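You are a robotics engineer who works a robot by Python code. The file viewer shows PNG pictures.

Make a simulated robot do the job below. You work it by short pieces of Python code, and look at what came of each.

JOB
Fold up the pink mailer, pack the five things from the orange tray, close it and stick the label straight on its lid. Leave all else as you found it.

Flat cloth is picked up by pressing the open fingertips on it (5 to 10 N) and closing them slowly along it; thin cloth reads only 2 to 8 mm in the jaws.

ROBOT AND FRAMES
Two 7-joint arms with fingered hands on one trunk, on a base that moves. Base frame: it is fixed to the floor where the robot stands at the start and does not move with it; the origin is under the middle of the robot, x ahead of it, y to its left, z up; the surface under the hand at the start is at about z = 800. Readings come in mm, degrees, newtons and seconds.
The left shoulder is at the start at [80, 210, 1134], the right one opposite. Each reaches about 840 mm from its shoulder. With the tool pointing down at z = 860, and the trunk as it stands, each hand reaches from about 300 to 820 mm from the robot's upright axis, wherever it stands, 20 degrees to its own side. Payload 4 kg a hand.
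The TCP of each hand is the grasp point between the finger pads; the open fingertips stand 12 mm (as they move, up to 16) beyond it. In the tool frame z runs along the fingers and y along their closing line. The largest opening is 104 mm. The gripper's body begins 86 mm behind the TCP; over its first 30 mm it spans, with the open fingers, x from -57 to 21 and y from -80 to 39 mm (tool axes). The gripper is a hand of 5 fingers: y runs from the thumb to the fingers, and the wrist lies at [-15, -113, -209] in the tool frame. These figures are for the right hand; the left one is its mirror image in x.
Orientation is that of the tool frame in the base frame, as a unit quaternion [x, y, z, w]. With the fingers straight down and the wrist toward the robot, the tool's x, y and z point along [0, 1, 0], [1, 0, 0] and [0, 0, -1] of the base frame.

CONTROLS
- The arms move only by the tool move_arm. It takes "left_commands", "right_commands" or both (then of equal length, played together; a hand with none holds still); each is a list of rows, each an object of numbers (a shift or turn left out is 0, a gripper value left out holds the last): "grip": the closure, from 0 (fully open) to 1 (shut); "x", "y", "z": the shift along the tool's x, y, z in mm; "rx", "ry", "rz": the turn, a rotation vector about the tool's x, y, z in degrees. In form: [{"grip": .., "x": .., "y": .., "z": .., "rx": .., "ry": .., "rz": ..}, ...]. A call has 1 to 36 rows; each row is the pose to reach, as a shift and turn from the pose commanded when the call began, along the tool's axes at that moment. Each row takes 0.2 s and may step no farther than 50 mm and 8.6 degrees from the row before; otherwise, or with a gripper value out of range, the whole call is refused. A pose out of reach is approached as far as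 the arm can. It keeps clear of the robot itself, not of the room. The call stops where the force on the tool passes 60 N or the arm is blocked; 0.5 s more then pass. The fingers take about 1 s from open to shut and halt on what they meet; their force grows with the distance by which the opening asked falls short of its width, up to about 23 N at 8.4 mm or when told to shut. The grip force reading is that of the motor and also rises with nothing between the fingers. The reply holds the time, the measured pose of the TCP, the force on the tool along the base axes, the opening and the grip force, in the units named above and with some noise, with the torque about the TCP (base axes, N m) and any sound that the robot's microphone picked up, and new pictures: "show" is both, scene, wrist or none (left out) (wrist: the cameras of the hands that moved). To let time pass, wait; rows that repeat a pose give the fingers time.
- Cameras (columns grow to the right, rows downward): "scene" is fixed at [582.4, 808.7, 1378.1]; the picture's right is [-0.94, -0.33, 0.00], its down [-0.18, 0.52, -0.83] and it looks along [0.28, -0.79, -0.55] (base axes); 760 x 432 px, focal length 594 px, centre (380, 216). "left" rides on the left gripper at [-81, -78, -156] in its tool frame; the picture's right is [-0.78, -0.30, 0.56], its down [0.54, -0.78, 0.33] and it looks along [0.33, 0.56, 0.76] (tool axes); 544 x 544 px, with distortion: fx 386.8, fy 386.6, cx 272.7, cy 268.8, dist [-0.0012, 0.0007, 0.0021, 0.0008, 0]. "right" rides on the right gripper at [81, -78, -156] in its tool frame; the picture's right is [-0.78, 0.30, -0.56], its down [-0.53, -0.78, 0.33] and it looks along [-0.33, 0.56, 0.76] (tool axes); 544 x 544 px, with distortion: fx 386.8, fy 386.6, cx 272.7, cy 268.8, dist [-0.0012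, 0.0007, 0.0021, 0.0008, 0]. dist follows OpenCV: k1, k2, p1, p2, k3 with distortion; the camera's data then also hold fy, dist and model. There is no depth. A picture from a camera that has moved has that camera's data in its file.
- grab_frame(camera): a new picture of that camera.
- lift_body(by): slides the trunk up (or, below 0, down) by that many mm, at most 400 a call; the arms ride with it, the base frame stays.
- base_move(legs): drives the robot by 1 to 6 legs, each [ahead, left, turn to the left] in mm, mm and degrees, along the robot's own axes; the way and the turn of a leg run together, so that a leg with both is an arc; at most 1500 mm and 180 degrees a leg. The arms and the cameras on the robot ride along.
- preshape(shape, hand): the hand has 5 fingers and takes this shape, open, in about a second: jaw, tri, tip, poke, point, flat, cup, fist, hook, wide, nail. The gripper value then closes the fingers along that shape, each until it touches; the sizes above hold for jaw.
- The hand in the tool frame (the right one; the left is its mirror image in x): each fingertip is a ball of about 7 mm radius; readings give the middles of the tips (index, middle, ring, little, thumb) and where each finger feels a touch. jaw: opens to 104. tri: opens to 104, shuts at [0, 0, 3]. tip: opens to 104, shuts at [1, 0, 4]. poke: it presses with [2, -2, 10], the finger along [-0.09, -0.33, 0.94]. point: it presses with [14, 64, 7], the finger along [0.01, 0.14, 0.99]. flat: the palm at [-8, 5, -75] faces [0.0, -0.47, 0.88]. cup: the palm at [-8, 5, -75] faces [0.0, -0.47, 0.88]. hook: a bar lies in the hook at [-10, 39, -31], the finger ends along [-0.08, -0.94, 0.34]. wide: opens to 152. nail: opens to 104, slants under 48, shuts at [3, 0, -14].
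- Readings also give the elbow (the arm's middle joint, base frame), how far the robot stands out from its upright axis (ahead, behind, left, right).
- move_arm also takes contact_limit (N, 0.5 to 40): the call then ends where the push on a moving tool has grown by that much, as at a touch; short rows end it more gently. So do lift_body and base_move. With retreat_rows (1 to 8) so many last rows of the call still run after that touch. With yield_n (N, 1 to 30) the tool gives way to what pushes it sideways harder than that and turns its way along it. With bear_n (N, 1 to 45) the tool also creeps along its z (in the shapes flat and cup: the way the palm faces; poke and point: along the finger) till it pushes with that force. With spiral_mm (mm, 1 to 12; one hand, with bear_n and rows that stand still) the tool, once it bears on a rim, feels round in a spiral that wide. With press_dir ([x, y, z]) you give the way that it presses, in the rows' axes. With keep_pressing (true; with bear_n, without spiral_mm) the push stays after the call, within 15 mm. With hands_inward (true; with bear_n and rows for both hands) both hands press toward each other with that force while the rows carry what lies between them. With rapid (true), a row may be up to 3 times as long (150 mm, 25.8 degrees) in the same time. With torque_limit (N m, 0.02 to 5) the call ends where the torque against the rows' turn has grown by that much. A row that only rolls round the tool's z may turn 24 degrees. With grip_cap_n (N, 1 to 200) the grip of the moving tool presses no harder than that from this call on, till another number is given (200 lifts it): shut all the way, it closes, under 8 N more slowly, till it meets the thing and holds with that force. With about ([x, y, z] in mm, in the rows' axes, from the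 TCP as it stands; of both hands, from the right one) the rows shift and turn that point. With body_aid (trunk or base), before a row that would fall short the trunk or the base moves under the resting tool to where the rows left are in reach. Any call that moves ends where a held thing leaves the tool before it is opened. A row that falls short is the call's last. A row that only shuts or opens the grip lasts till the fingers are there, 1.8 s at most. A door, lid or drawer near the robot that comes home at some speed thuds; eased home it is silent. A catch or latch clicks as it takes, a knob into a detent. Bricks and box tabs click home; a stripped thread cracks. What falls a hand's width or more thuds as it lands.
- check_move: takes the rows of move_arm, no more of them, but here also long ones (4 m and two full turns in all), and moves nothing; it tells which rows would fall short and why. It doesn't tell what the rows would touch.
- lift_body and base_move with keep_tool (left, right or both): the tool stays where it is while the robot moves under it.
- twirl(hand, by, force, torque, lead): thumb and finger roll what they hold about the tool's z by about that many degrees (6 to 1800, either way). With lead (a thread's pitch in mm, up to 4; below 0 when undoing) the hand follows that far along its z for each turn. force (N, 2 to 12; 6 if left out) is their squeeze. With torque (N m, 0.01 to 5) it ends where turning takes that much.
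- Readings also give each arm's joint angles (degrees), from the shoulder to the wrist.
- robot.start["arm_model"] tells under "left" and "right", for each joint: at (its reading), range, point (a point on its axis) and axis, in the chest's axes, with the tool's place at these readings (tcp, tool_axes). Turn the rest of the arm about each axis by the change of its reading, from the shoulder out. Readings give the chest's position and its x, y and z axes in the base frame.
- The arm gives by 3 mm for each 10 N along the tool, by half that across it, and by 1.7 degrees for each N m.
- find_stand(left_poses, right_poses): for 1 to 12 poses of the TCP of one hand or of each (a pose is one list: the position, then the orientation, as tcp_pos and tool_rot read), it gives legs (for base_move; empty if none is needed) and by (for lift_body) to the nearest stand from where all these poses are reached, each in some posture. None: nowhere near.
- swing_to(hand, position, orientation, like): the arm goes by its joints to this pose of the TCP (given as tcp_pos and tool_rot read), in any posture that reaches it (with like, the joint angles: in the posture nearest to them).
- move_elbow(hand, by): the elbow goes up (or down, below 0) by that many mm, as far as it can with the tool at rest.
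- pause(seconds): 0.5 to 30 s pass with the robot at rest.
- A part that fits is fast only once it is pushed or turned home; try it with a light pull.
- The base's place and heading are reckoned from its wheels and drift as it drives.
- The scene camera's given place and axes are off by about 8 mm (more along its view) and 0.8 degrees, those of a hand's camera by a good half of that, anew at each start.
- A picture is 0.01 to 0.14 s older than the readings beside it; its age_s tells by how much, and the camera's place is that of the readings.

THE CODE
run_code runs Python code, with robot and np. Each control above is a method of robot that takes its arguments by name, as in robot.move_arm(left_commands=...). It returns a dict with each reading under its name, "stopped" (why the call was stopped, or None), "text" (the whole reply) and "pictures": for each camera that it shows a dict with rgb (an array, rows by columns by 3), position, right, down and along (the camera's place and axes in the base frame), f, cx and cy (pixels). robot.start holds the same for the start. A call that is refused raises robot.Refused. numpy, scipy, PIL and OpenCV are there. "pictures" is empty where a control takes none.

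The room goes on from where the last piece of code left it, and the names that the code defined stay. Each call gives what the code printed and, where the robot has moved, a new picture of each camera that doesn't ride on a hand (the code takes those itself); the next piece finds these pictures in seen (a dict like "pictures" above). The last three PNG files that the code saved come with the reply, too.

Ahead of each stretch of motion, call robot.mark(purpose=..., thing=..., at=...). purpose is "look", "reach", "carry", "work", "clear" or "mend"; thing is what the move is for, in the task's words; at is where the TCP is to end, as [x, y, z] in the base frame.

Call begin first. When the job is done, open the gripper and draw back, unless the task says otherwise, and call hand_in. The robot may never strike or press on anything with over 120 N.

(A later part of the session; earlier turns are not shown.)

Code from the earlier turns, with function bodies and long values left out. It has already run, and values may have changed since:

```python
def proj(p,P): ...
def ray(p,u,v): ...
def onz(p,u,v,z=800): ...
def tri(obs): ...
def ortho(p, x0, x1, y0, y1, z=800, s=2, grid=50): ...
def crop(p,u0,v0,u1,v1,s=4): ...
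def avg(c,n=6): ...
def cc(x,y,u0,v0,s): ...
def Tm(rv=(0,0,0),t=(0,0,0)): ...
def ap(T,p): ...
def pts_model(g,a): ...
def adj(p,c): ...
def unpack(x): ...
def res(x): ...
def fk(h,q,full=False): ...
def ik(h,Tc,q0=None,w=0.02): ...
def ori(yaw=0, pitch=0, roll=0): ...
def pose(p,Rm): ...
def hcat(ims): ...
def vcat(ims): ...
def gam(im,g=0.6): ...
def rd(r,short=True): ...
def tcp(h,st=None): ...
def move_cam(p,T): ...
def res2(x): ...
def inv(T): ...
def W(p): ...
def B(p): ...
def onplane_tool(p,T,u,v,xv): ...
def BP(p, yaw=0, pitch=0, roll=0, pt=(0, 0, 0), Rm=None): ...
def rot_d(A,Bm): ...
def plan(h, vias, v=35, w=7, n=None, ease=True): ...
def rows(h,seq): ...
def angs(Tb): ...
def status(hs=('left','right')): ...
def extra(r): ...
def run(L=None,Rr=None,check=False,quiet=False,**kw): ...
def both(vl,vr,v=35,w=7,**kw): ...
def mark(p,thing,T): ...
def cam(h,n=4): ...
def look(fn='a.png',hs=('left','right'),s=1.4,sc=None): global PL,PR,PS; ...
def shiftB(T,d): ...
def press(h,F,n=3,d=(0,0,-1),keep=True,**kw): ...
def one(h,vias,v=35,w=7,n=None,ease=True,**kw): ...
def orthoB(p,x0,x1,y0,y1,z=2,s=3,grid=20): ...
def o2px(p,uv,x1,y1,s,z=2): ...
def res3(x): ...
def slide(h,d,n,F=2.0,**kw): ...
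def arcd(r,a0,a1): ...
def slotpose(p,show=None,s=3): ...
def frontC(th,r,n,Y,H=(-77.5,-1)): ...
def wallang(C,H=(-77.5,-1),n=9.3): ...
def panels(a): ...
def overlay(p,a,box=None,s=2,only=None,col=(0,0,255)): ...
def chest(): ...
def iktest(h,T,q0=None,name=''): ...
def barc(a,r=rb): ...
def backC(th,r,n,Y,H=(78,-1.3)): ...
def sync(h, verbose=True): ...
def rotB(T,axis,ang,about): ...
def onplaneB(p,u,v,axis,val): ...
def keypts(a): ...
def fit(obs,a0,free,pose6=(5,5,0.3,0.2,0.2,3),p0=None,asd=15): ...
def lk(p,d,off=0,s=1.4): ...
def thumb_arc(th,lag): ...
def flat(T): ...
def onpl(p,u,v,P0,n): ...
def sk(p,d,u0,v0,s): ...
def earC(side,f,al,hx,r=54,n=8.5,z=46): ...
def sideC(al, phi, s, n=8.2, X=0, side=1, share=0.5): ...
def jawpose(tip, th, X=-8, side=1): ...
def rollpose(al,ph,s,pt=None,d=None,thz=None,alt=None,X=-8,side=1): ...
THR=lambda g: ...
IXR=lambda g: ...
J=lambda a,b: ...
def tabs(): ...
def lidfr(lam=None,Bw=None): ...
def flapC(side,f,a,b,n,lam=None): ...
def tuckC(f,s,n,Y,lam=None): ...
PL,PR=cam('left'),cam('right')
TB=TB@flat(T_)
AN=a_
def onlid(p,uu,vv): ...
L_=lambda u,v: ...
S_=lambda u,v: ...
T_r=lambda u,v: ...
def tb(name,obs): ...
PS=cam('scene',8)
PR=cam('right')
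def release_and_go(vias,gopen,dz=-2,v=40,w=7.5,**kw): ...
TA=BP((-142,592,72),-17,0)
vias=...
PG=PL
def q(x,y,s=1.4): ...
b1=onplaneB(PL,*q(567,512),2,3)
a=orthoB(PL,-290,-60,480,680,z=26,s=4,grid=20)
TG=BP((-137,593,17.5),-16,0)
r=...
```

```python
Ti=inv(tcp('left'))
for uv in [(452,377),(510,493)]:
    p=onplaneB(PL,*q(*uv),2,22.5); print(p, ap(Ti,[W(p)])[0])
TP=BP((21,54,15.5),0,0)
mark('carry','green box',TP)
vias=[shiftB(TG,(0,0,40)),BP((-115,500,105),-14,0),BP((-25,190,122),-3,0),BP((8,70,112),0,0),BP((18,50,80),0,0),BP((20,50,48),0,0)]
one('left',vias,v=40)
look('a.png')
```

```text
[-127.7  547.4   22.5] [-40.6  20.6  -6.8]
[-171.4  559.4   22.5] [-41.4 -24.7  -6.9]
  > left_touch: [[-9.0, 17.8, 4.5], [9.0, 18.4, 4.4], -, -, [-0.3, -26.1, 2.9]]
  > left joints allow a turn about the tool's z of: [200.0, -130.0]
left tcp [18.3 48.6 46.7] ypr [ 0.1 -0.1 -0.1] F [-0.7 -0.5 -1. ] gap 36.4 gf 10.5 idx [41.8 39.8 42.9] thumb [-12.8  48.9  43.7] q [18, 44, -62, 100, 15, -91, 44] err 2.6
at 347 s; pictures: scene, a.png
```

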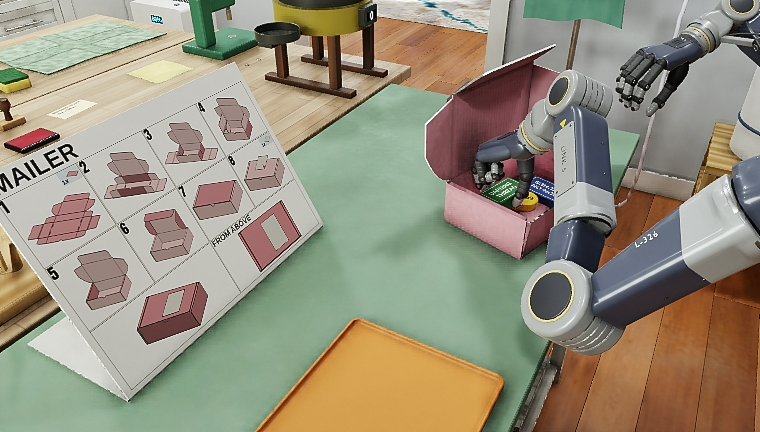

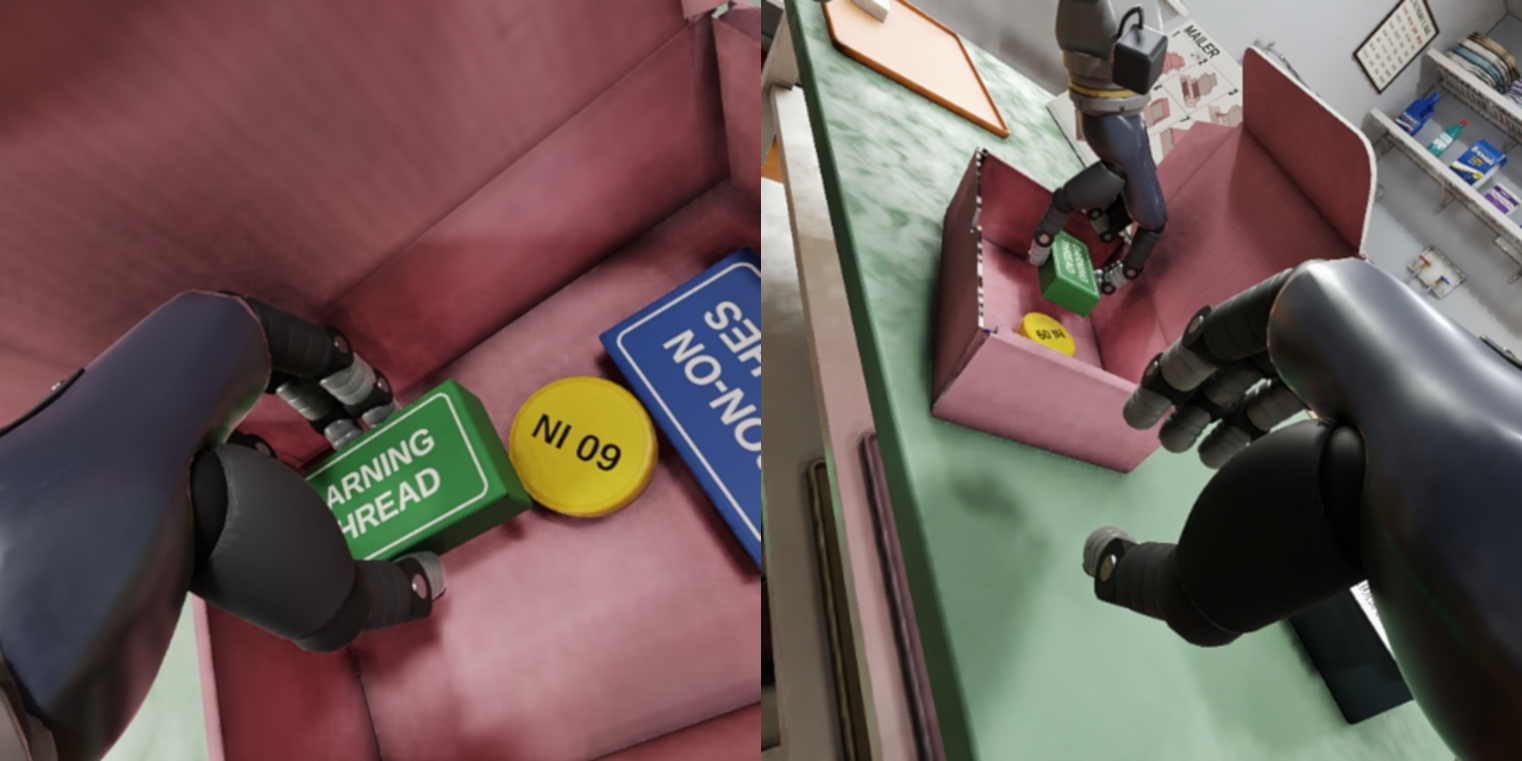

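```python
for z in (14,17,20):
    pts=np.array([onplaneB(PL,*q(*uv),2,z) for uv in [(510,440),(585,377),(654,440),(580,511)]]); print(z,pts.round(1).tolist())
print([onplaneB(PL,*q(*uv),2,20).round(1) for uv in [(600,337),(745,248)]])
orthoB(PL,-80,80,-120,120,z=17,s=4,grid=20).save('a.png')
```

```text
14 [[26.3, 8.4, 14.0], [32.9, -27.3, 14.0], [0.8, -34.7, 14.0], [-8.7, -1.9, 14.0]]
17 [[25.0, 7.8, 17.0], [31.5, -27.4, 17.0], [-0.1, -34.7, 17.0], [-9.5, -2.4, 17.0]]
20 [[23.7, 7.1, 20.0], [30.1, -27.6, 20.0], [-1.0, -34.7, 20.0], [-10.2, -2.9, 20.0]]
[array([ 40.6, -39.5,  20. ]), array([ 40.6, -92.2,  20. ])]
at 347 s; pictures: a.png
```

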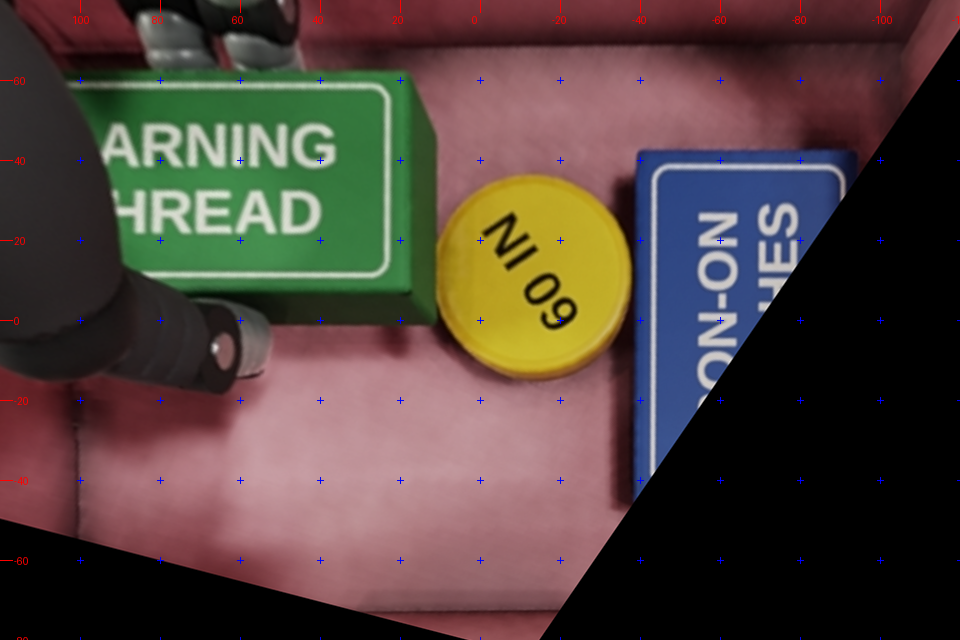

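```python
TP=BP((23,56,16),0,0)
mark('carry','green box',TP)
r=one('left',[BP((22.5,56,34),0,0),TP],v=14,contact_limit=4)
if r['stopped']: sync('left')
else:
    TA=BP((-250,600,70),-22,0)
    mark('reach','buttons tin',TA)
    vias=[(BP((18,54,70),0,0),0.45),(BP((0,75,112),0,0),0.42),(BP((-50,200,122),-4,0),0.4),(BP((-215,520,105),-18,0),0.35),(TA,0.35)]
    release_and_go(vias,0.45,dz=-1.5,v=42)
look('a.png')
```

```text
> left_touch: [[-9.7, 17.7, 3.3], [9.2, 17.3, 4.6], -, -, [0.1, -25.4, 2.8]]
  > left joints allow a turn about the tool's z of: [200.0, -50.0]
left tcp [22.4 57.6 15.6] ypr [ 0.1 -0.   0. ] F [ 0.3  0.4 -1. ] gap 36.4 gf 9.8 idx [45.9 48.8 11.8] thumb [-8.7 57.9 12.6] q [22, 41, -65, 98, 13, -86, 44] err 1.7
  > left joints allow a turn about the tool's z of: [100.0, -270.0]
left tcp [-249.5  600.    67.8] ypr [-22.    0.   -0.3] F [0.  0.1 0.7] gap 67.6 gf 0.0 idx [-215.   576.2   64. ] thumb [-286.8  614.9   64.4] q [93, 57, -37, 64, 71, -105, -74] err 2.3
at 355 s; pictures: scene, a.png
```

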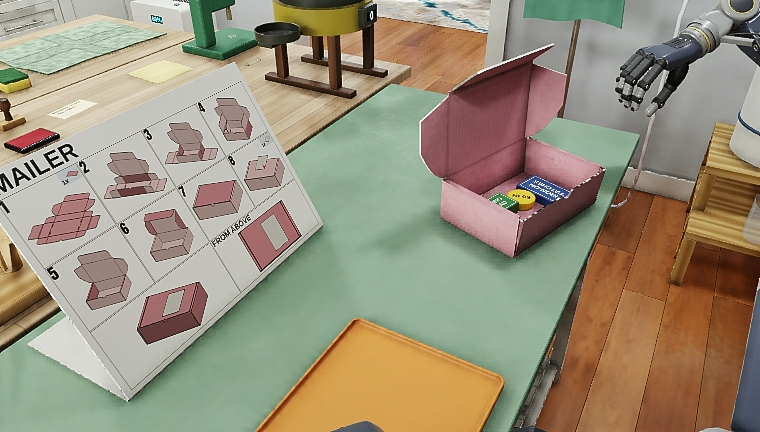

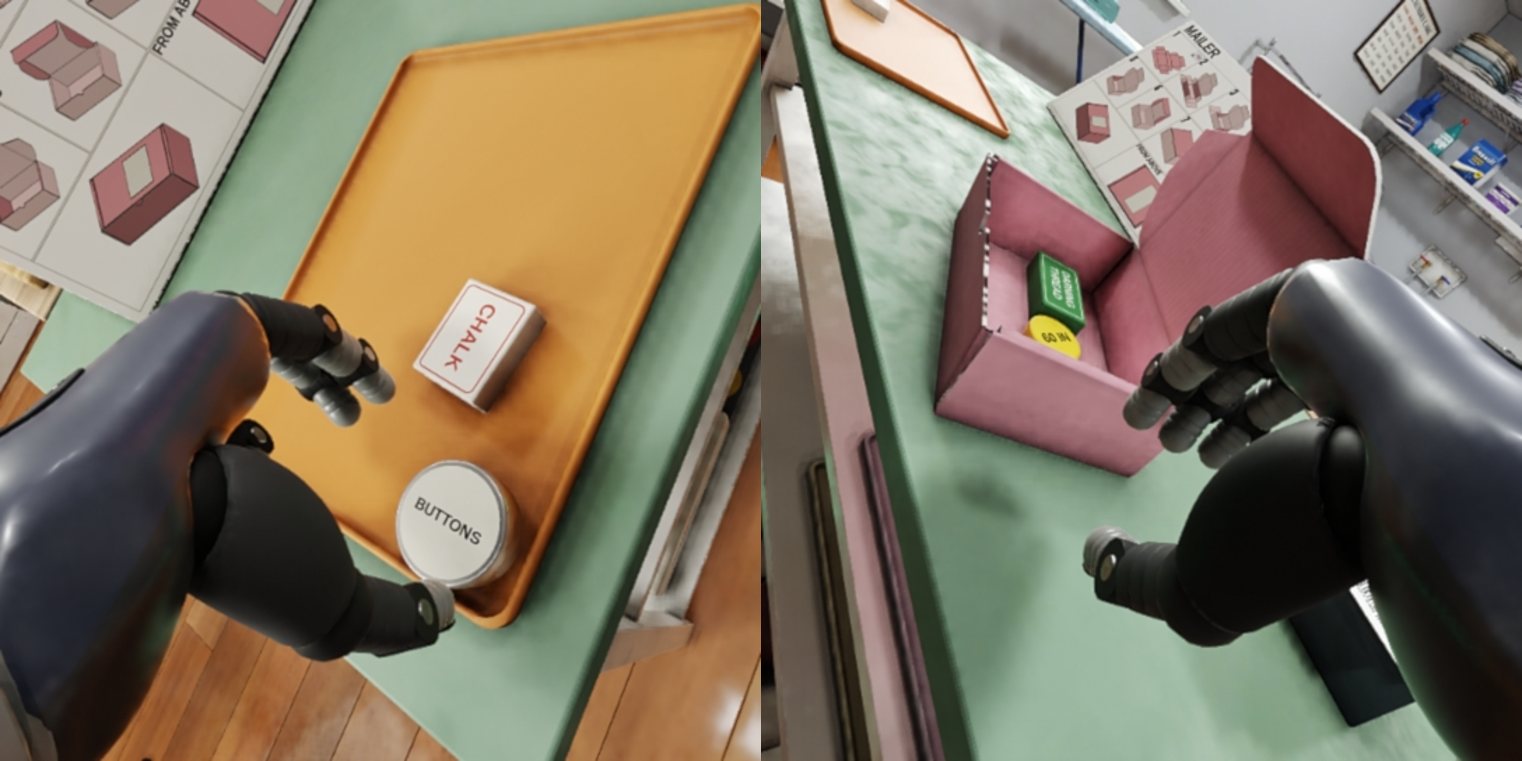

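```python
PT2=PL
print(AN)
hcat([orthoB(PL,-320,-160,490,670,z=24,s=4,grid=20),orthoB(PL,-320,-160,490,670,z=13,s=4,grid=20)]).save('a.png')
hcat([overlay(PS,AN,(400,30,630,270),3),overlay(PR,AN,(100,20,460,360),2)]).save('b.png')
```

```text
{'F': 86.3, 'B': 89.8, 'lid': -3.8, 'eLB': 90, 'eRB': 90, 'eRF': 90, 'dL': 1.3, 'dR': 45.1, 'eLF': 90, 'Lo': 90, 'Lt': 90, 'Li': 90, 'Ro': 90, 'Rt': 90, 'Ri': 90}
at 355 s; pictures: a.png, b.png
```

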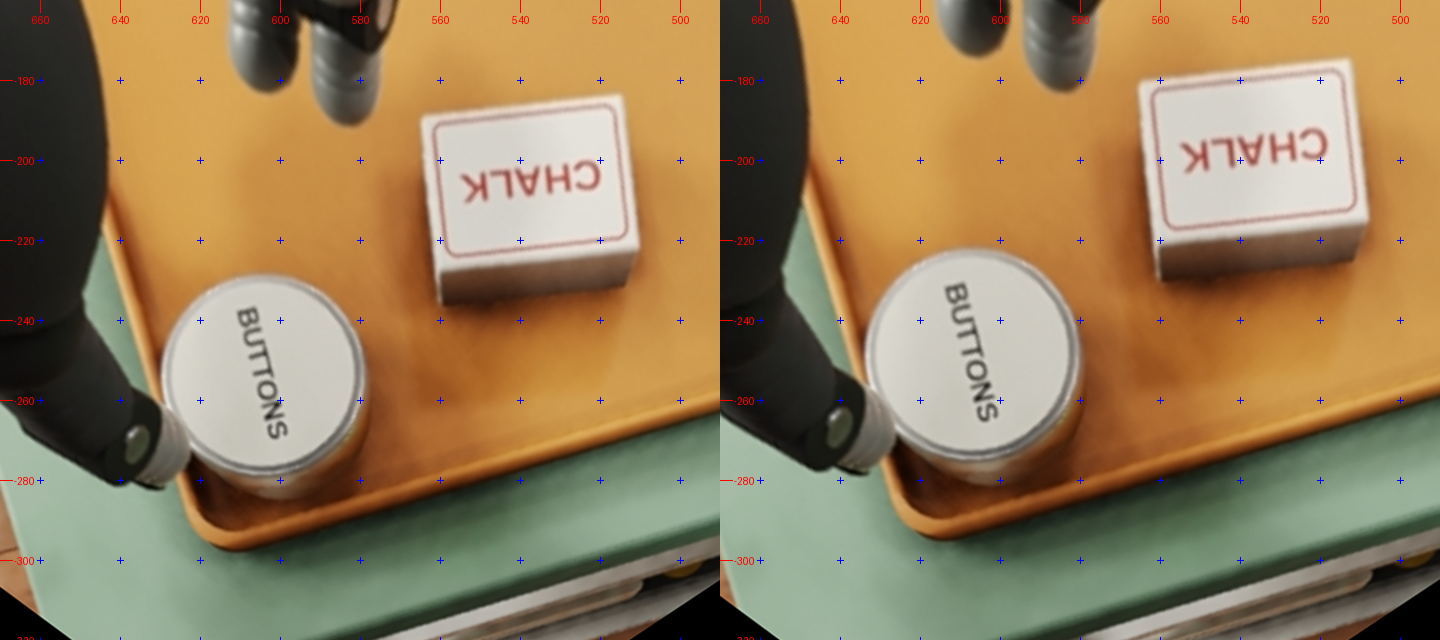

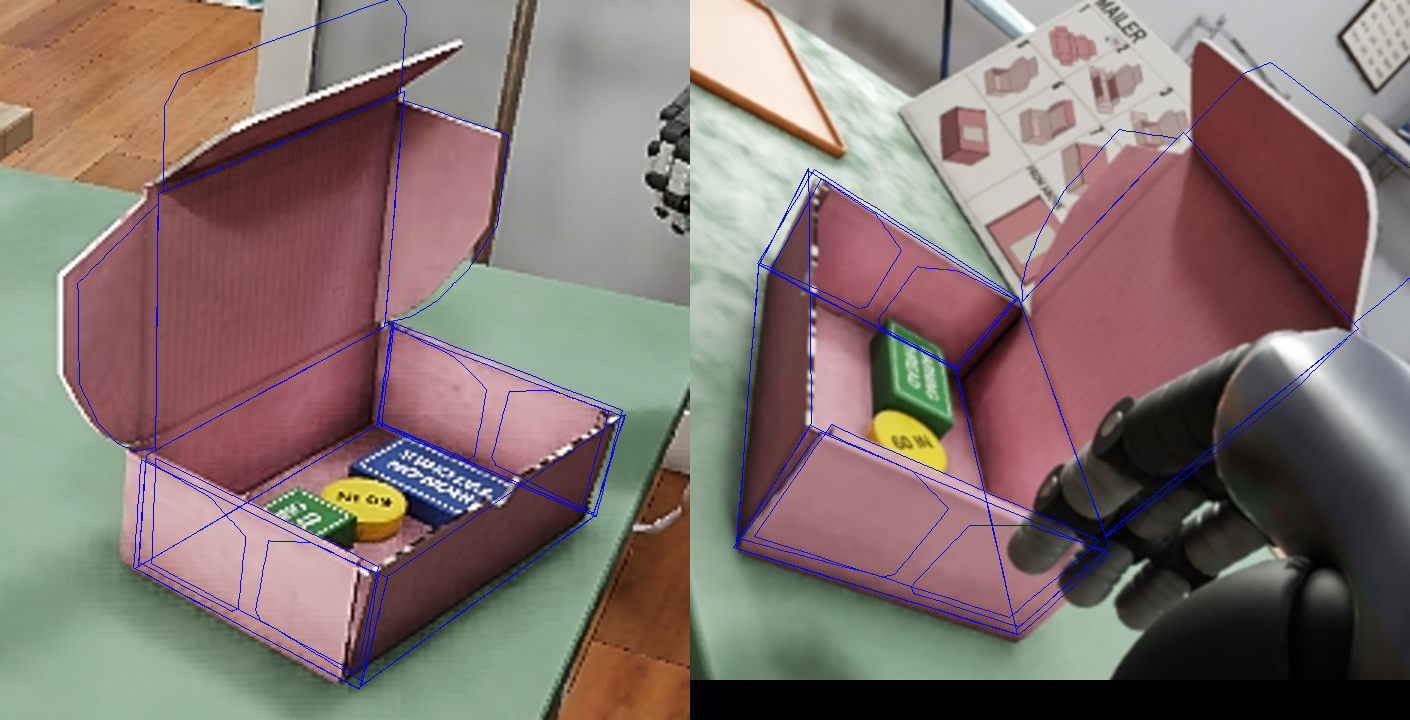

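```python
TT=TB.copy()
def PT(p,yaw=0,pitch=0): return TT@pose(np.asarray(p,float),ori(yaw,pitch,0))
AN['tuck']=57
obs=lk(PR,{'baseRF':(936,412),'baseRB':(1131,477),'outRF':(995,333),'lid1L':(1252,133),'outLF':(993,153)},761)+sk(PS,{'outLB':(124,453),'baseLB':(121,560),'baseLF':(342,682),'outLF':(358,567),'lid1L':(146,190),'lid1R':(398,95)},400,30,3)
D,a=fit(obs,AN,['lid'],pose6=(10,10,0.3,0.2,0.2,5))
TBn=TB@D
TB_save=TB; TB=TBn
hcat([overlay(PS,a,(400,30,630,270),3),overlay(PR,a,(100,20,460,360),2)]).save('b.png')
TB=TB_save
```

```text
pose [ 6.  -1.  -0.8  0.   0.  -1.6] angles {'lid': -4.8} res px [3.2 3.3 1.2 2.7 3.3 2.8 2.7 2.1 1.4 0.8 1.9]
at 355 s; pictures: b.png
```

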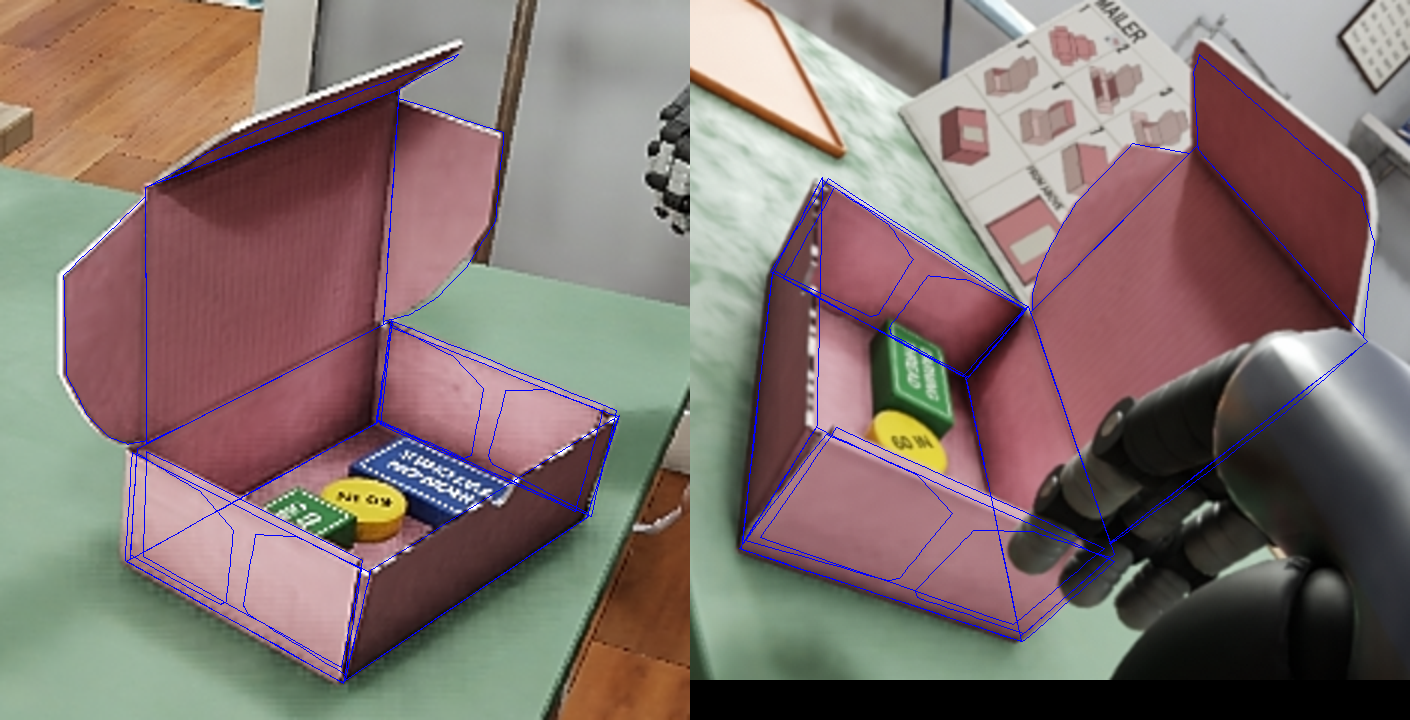

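```python
TB=TT@Tm((0,0,-1.6),(6,-1,0)); AN['lid']=-4.8
def T_(p): return ap(inv(TT),[p])[0]
X,e=tri([(PG,q(555,86)),(PT2,q(410,54))]) if False else (None,None)
TG=PT((-253.5,604,24.5),-18)
mark('reach','buttons tin',TG)
r=one('left',[(PT((-253.5,604,48),-18),0.43),(TG,0.43)],v=16,contact_limit=4)
if r['stopped']: sync('left')
print(T_(tcp('left')[:3,3]))
look('a.png',('left',))
```

```text
> left joints allow a turn about the tool's z of: [100.0, -270.0]
left tcp [-274.5  596.9   23.7] ypr [-16.6   0.3   0. ] F [-0.4 -0.  -0.1] gap 59.3 gf 0.1 idx [-240.7  578.9   20.4] thumb [-310.7  608.1   22.1] q [95, 52, -39, 63, 68, -99, -76] err 2.1
[-251.7  603.3   23.7]
at 358 s; pictures: scene, a.png
```

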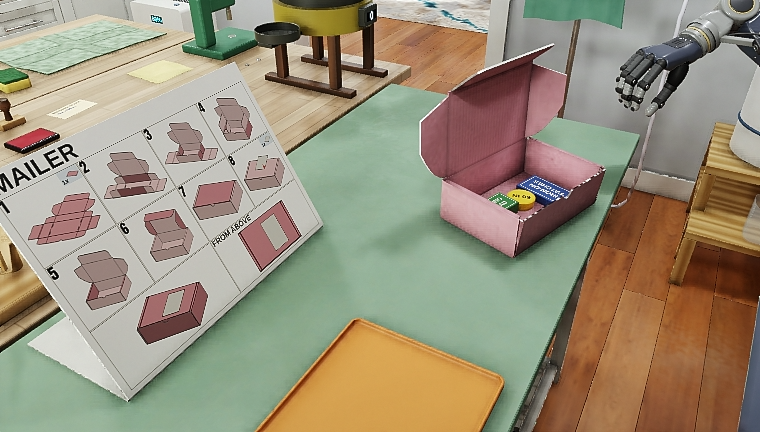

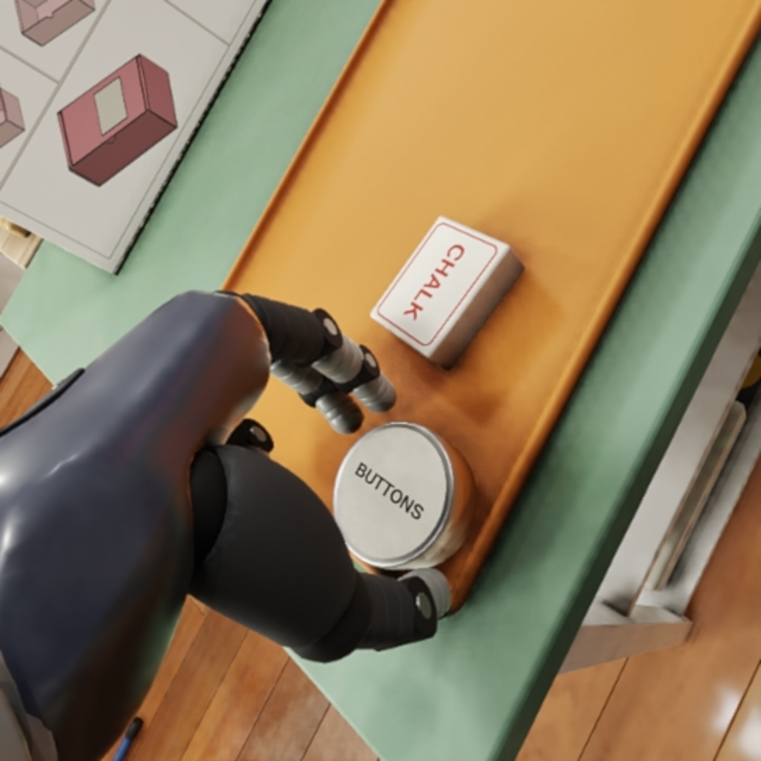

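```python
hcat([crop(PT2,270,310,390,440,5),crop(PL,225,285,345,415,5)]).save('b.png')
```

```text
at 358 s; pictures: b.png
```

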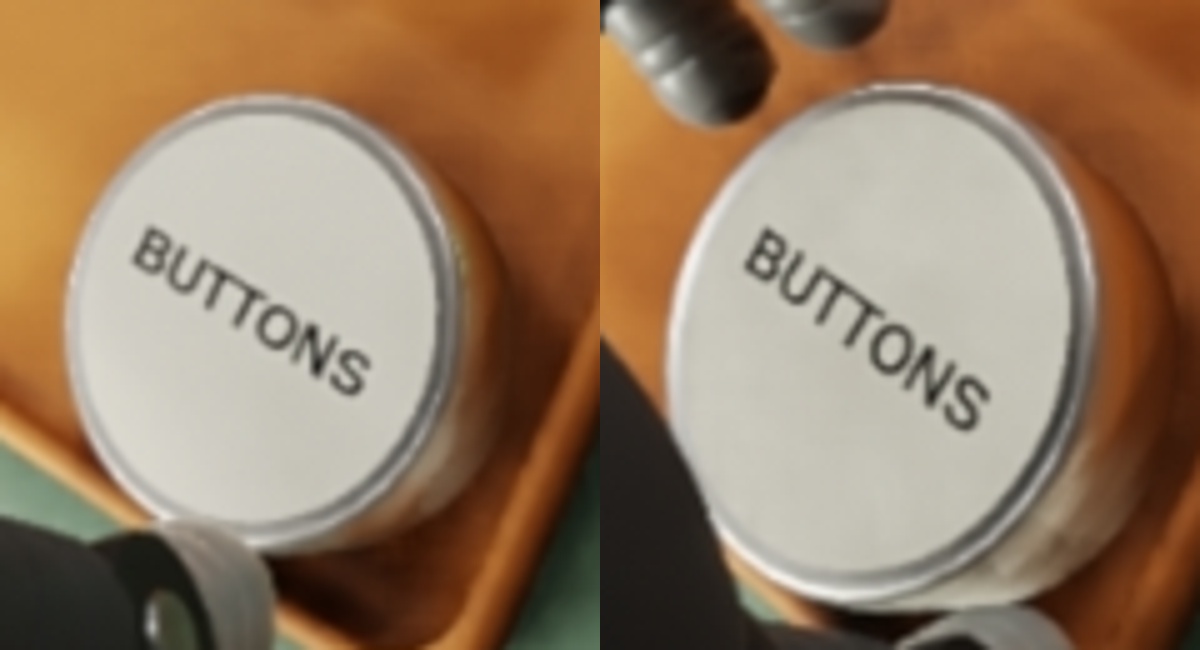

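```python
for a_,b_ in [((131,262),(742,268)),((281,326),(893,348)),((352,375),(968,407))]:
    X,e=tri([(PT2,*cc(*a_,270,310,5)),(PL,*cc(b_[0]-600,b_[1],225,285,5))]); print(T_(X),np.round(e,1))
for a_,b_,c_ in [((665,435),(469,279),(440,216)),((575,544),(413,365),(370,315)),((674,631),(477,404),(427,354))]:
    X,e=tri([(PG,*q(*a_)),(PT2,*q(*b_)),(PL,*q(*c_))]); print('white',T_(X),np.round(e,1))
```

```text
[-238.7  610.    26.2] [0.4 0.4]
[-259.4  601.6   28.3] [0.4 0.4]
[-268.4  600.    26.3] [0.5 0.5]
white [-181.8  514.1   22.6] [1.  0.8 0.3]
white [-187.   564.    21.8] [0.6 0.3 0.3]
white [-226.4  559.4   22.6] [0.5 2.1 1.7]
at 358 s; pictures: none, as the robot has not moved
```

```python
TG=PT((-253.5,604,22),-18)
r=run([(TG,0.46),(TG,1.0),(TG,1.0)],None,grip_cap_n=11)
look('a.png',('left',))
```

```text
> left_mean force: [-0.9, 1.42, 2.33]
  > left_touch: [[-8.4, 23.5, 4.5], [7.1, 24.4, 4.6], -, -, [0.9, -26.3, 3.2]]
  > right_mean force: [-0.25, -0.18, 0.27]
  > left joints allow a turn about the tool's z of: [100.0, -160.0]
left tcp [-276.2  596.4   22.3] ypr [-16.5   0.3   0.1] F [-0.5  0.7  2.7] gap 44.7 gf 11.3 idx [-252.   580.    17.9] thumb [-306.   605.1   18.6] q [96, 52, -39, 63, 68, -99, -76] err 1.2
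at 359 s; pictures: scene, a.png
```

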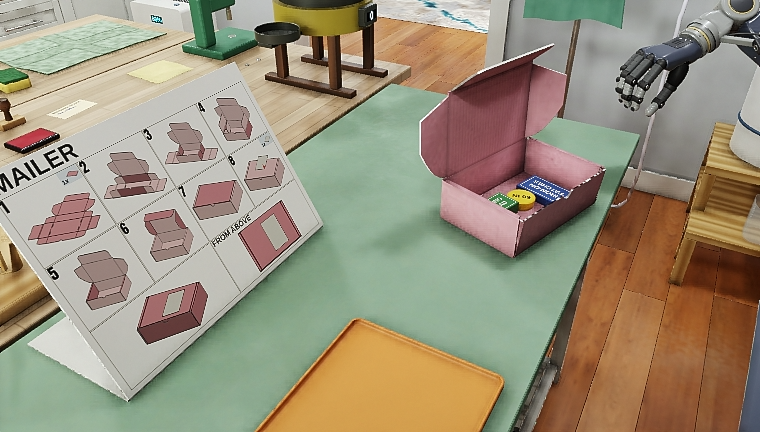

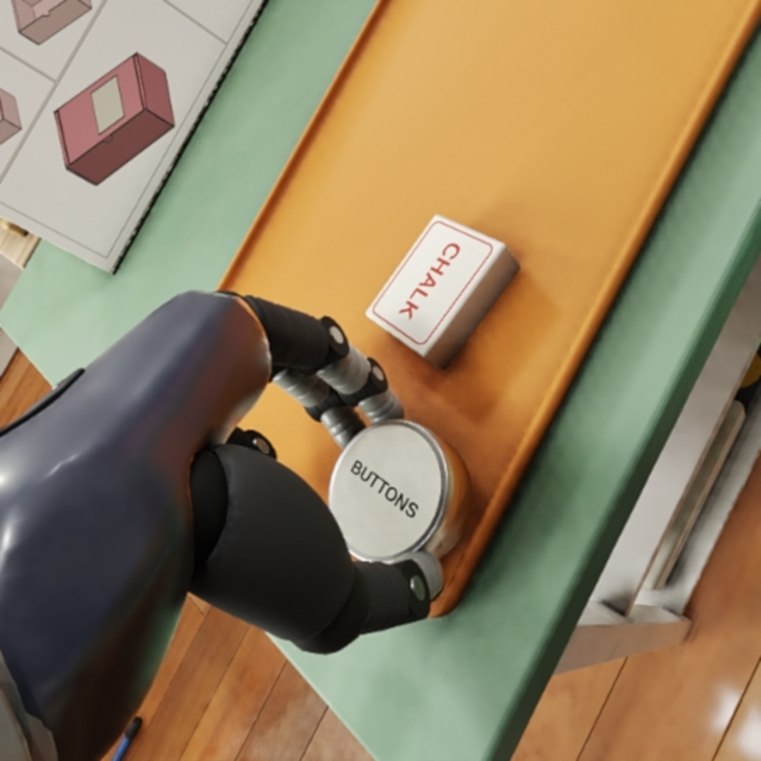

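```python
TP=BP((-37,20,21),-85,0)
vias=[PT((-252,602,55),-18),PT((-215,510,110),-28),BP((-85,200,128),-65,0),BP((-42,40,118),-85,0),BP((-38,21,85),-85,0),BP((-37,20,48),-85,0)]
s=plan('left',vias,v=40)
r=run(s,None,check=True)
```

```text
CHECK 20 every row is in reach
left fingertips at the last pose, as now bent (base frame): [[591.0, -88.0, 846.0], [607.0, -96.0, 847.0], [635.0, -69.0, 912.0], [646.0, -74.0, 918.0], [623.0, -37.0, 847.0]]
at 359 s; pictures: scene
```

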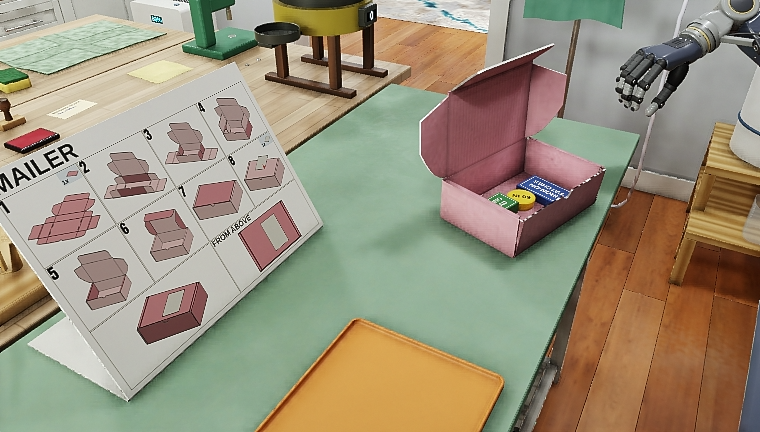

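```python
mark('carry','buttons tin',TP)
r=run(s,None)
look('a.png')
```

```text
> left_touch: [[-8.1, 24.4, 3.5], [6.8, 25.3, 3.5], -, -, [1.1, -25.6, 3.5]]
  > left joints allow a turn about the tool's z of: [140.0, -120.0]
left tcp [-37.6  19.9  45.8] ypr [-85.    0.1   0.1] F [ 0.1 -0.3 -0.2] gap 44.2 gf 11.0 idx [-44.5  -9.7  41.8] thumb [-40.3  50.8  42.2] q [28, 57, -69, 86, 81, -79, -45] err 2.3
at 364 s; pictures: scene, a.png
```

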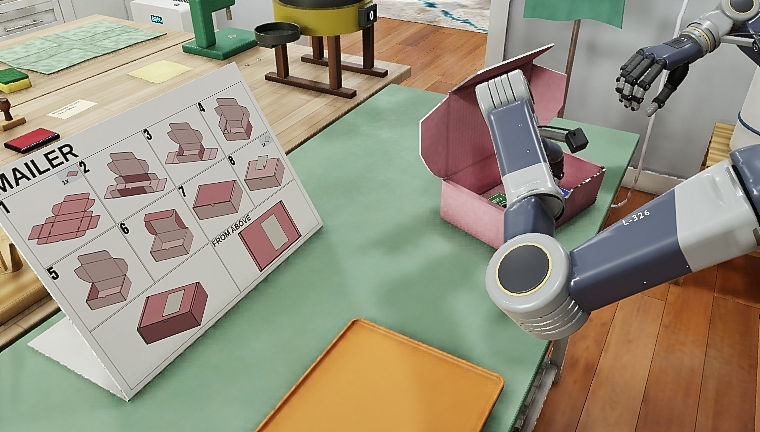

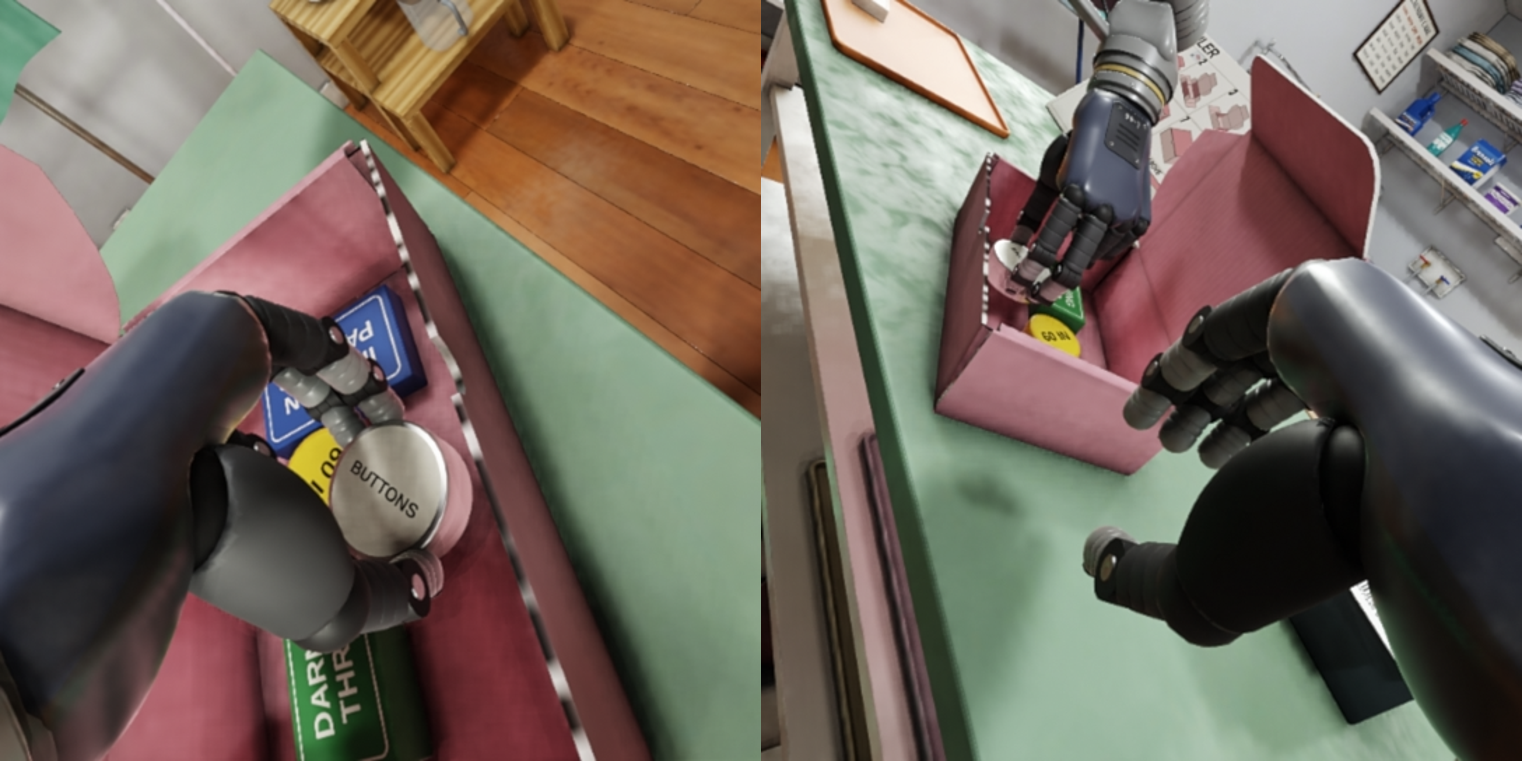

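```python
TP=BP((-35,20,22),-85,0)
r=one('left',[TP],v=14,contact_limit=4)
if r['stopped']: sync('left')
else:
    TG=PT((-204,537,18),6)
    mark('reach','white box of chalk',TG)
    vias=[(BP((-38,21,70),-85,0),0.42),(BP((-45,42,118),-82,0),0.42),(BP((-90,200,125),-55,0),0.42),(PT((-190,480,85),-2),0.42),(PT((-204,537,45),6),0.42)]
    release_and_go(vias,0.42,dz=-1.5,v=42)
look('a.png')
```

```text
> left_touch: [[-8.3, 23.6, 3.9], [7.7, 24.9, 3.3], -, -, [0.4, -25.9, 3.9]]
  > left joints allow a turn about the tool's z of: [130.0, -120.0]
left tcp [-35.3  19.1  21.6] ypr [-85.    0.1   0.1] F [-0.8 -0.1 -0.7] gap 44.2 gf 10.9 idx [-42.2 -10.5  17.6] thumb [-38.1  50.   18. ] q [29, 55, -70, 85, 79, -77, -47] err 1.0
  > left joints allow a turn about the tool's z of: [150.0, -110.0]
left tcp [-224.8  530.8   42.5] ypr [ 7.6 -0.2 -0.3] F [ 1.  -0.7  0. ] gap 60.7 gf 0.1 idx [-186.6  526.2   38.2] thumb [-263.3  526.7   40.1] q [94, 37, -37, 93, 53, -95, -40] err 2.7
at 372 s; pictures: scene, a.png
```

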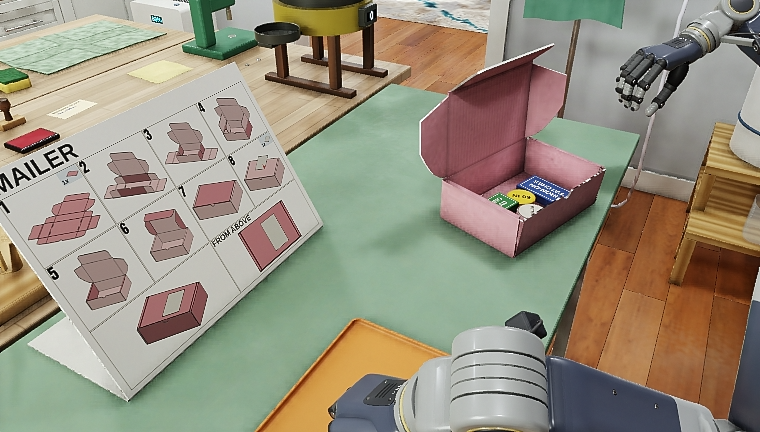

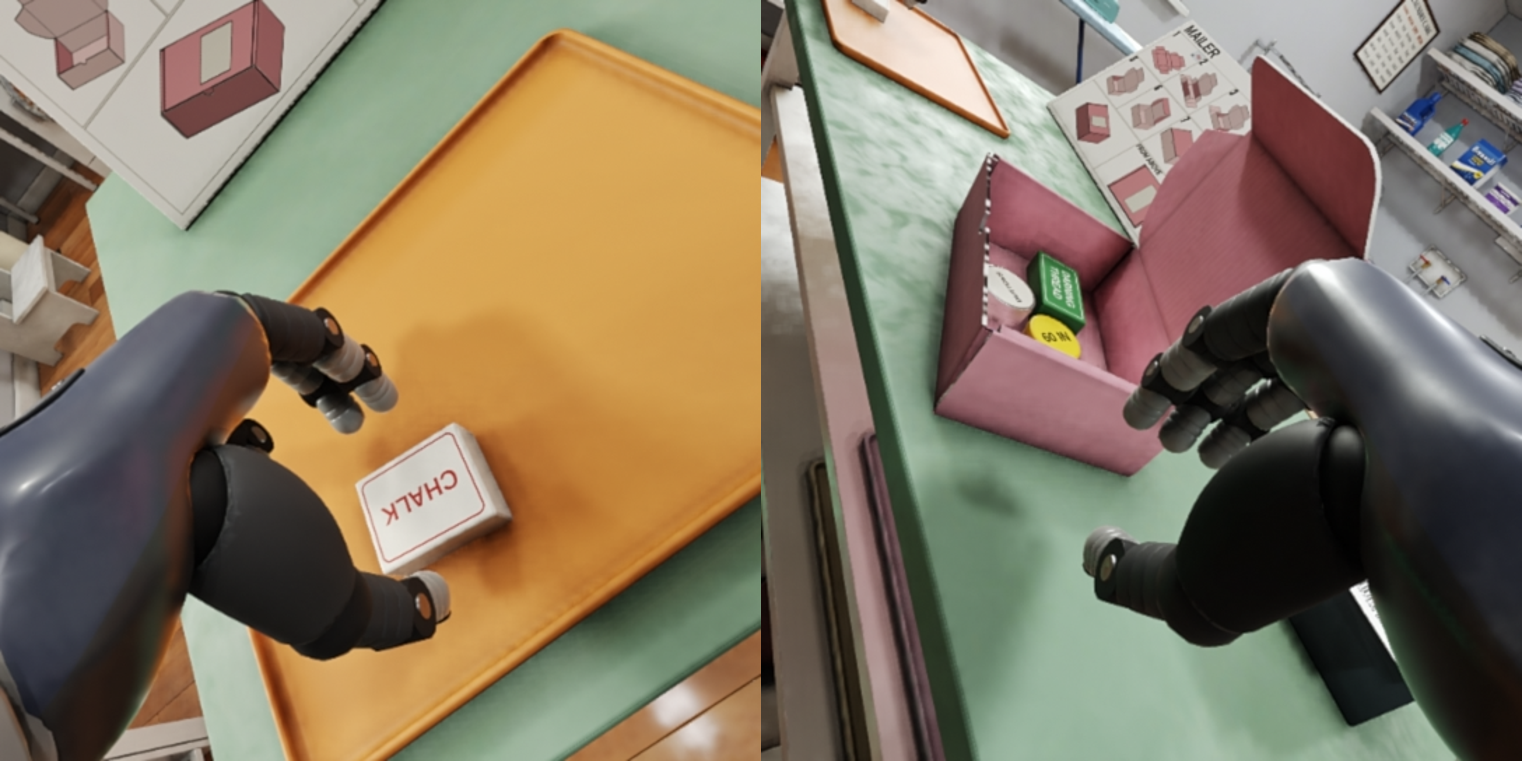

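```python
TG=PT((-205,536,18),6)
r=one('left',[TG],v=16,contact_limit=6)
if not r['stopped']:
    r=run([(TG,1.0)]*2,None,grip_cap_n=10)
look('a.png',('left',))
Ti=inv(tcp('left'))
```

```text
> left joints allow a turn about the tool's z of: [150.0, -120.0]
left tcp [-225.4  530.8   17.8] ypr [ 7.6 -0.2 -0.3] F [ 0.8 -0.4  1.1] gap 60.7 gf 0.0 idx [-187.1  526.2   13.5] thumb [-263.9  526.6   15.4] q [92, 33, -34, 91, 49, -94, -45] err 0.6
  > left_mean force: [0.05, 0.0, 0.11]
  > left_touch: [[-8.9, 18.1, 4.3], [9.1, 18.8, 3.8], -, -, [0.3, -20.6, 3.5]]
  > right_mean force: [0.03, -0.02, 0.0]
  > left joints allow a turn about the tool's z of: [150.0, -120.0]
left tcp [-225.3  530.4   18.3] ypr [ 7.6 -0.1 -0.3] F [-0.8  0.   0.2] gap 34.6 gf 10.0 idx [-201.5  524.5   14.5] thumb [-252.4  527.1   15.1] q [92, 33, -34, 92, 49, -94, -45] err 0.9
at 375 s; pictures: scene, a.png
```

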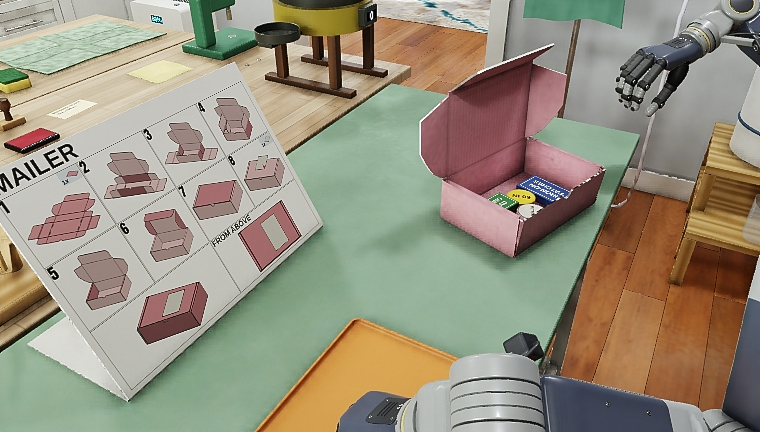

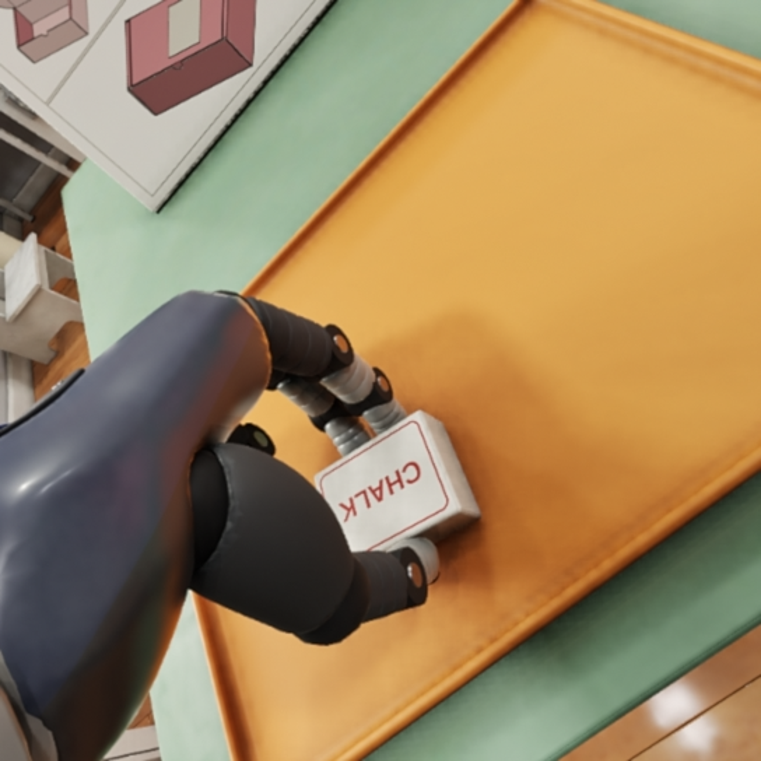

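```python
TP=BP((-3,-63,35),0,0)
mark('carry','white box of chalk',TP)
vias=[PT((-203,534,55),6),PT((-170,440,105),5),BP((-45,170,122),2,0),BP((-12,-25,114),0,0),BP((-4,-61,85),0,0),BP((-3,-63,48),0,0)]
r=one('left',vias,v=42)
r=one('left',[TP],v=10,contact_limit=3)
if r['stopped']: sync('left')
look('a.png')
```

```text
> left_touch: [[-9.2, 18.7, 4.3], [9.1, 19.8, 3.2], -, -, [-0.5, -21.2, 3.8]]
  > left joints allow a turn about the tool's z of: [170.0, -40.0]
left tcp [ -1.2 -61.5  48.2] ypr [-0.1  0.  -0.2] F [-0.1 -0.6 -0.3] gap 34.2 gf 10.3 idx [ 21.6 -70.5  44.4] thumb [-28.4 -61.2  45. ] q [-2, 49, -60, 92, 12, -94, 57] err 2.4
  > left_touch: [[-9.6, 19.7, 3.9], [8.7, 18.4, 3.8], -, -, [-0.4, -21.0, 2.6]]
  > left joints allow a turn about the tool's z of: [170.0, -120.0]
left tcp [ -3.  -62.3  35.3] ypr [-0.1  0.1 -0.1] F [-0.  -1.   0.4] gap 34.2 gf 9.8 idx [ 19.8 -71.3  31.5] thumb [-30.3 -62.   32. ] q [-2, 47, -61, 91, 11, -93, 57] err 0.7
at 381 s; pictures: scene, a.png
```

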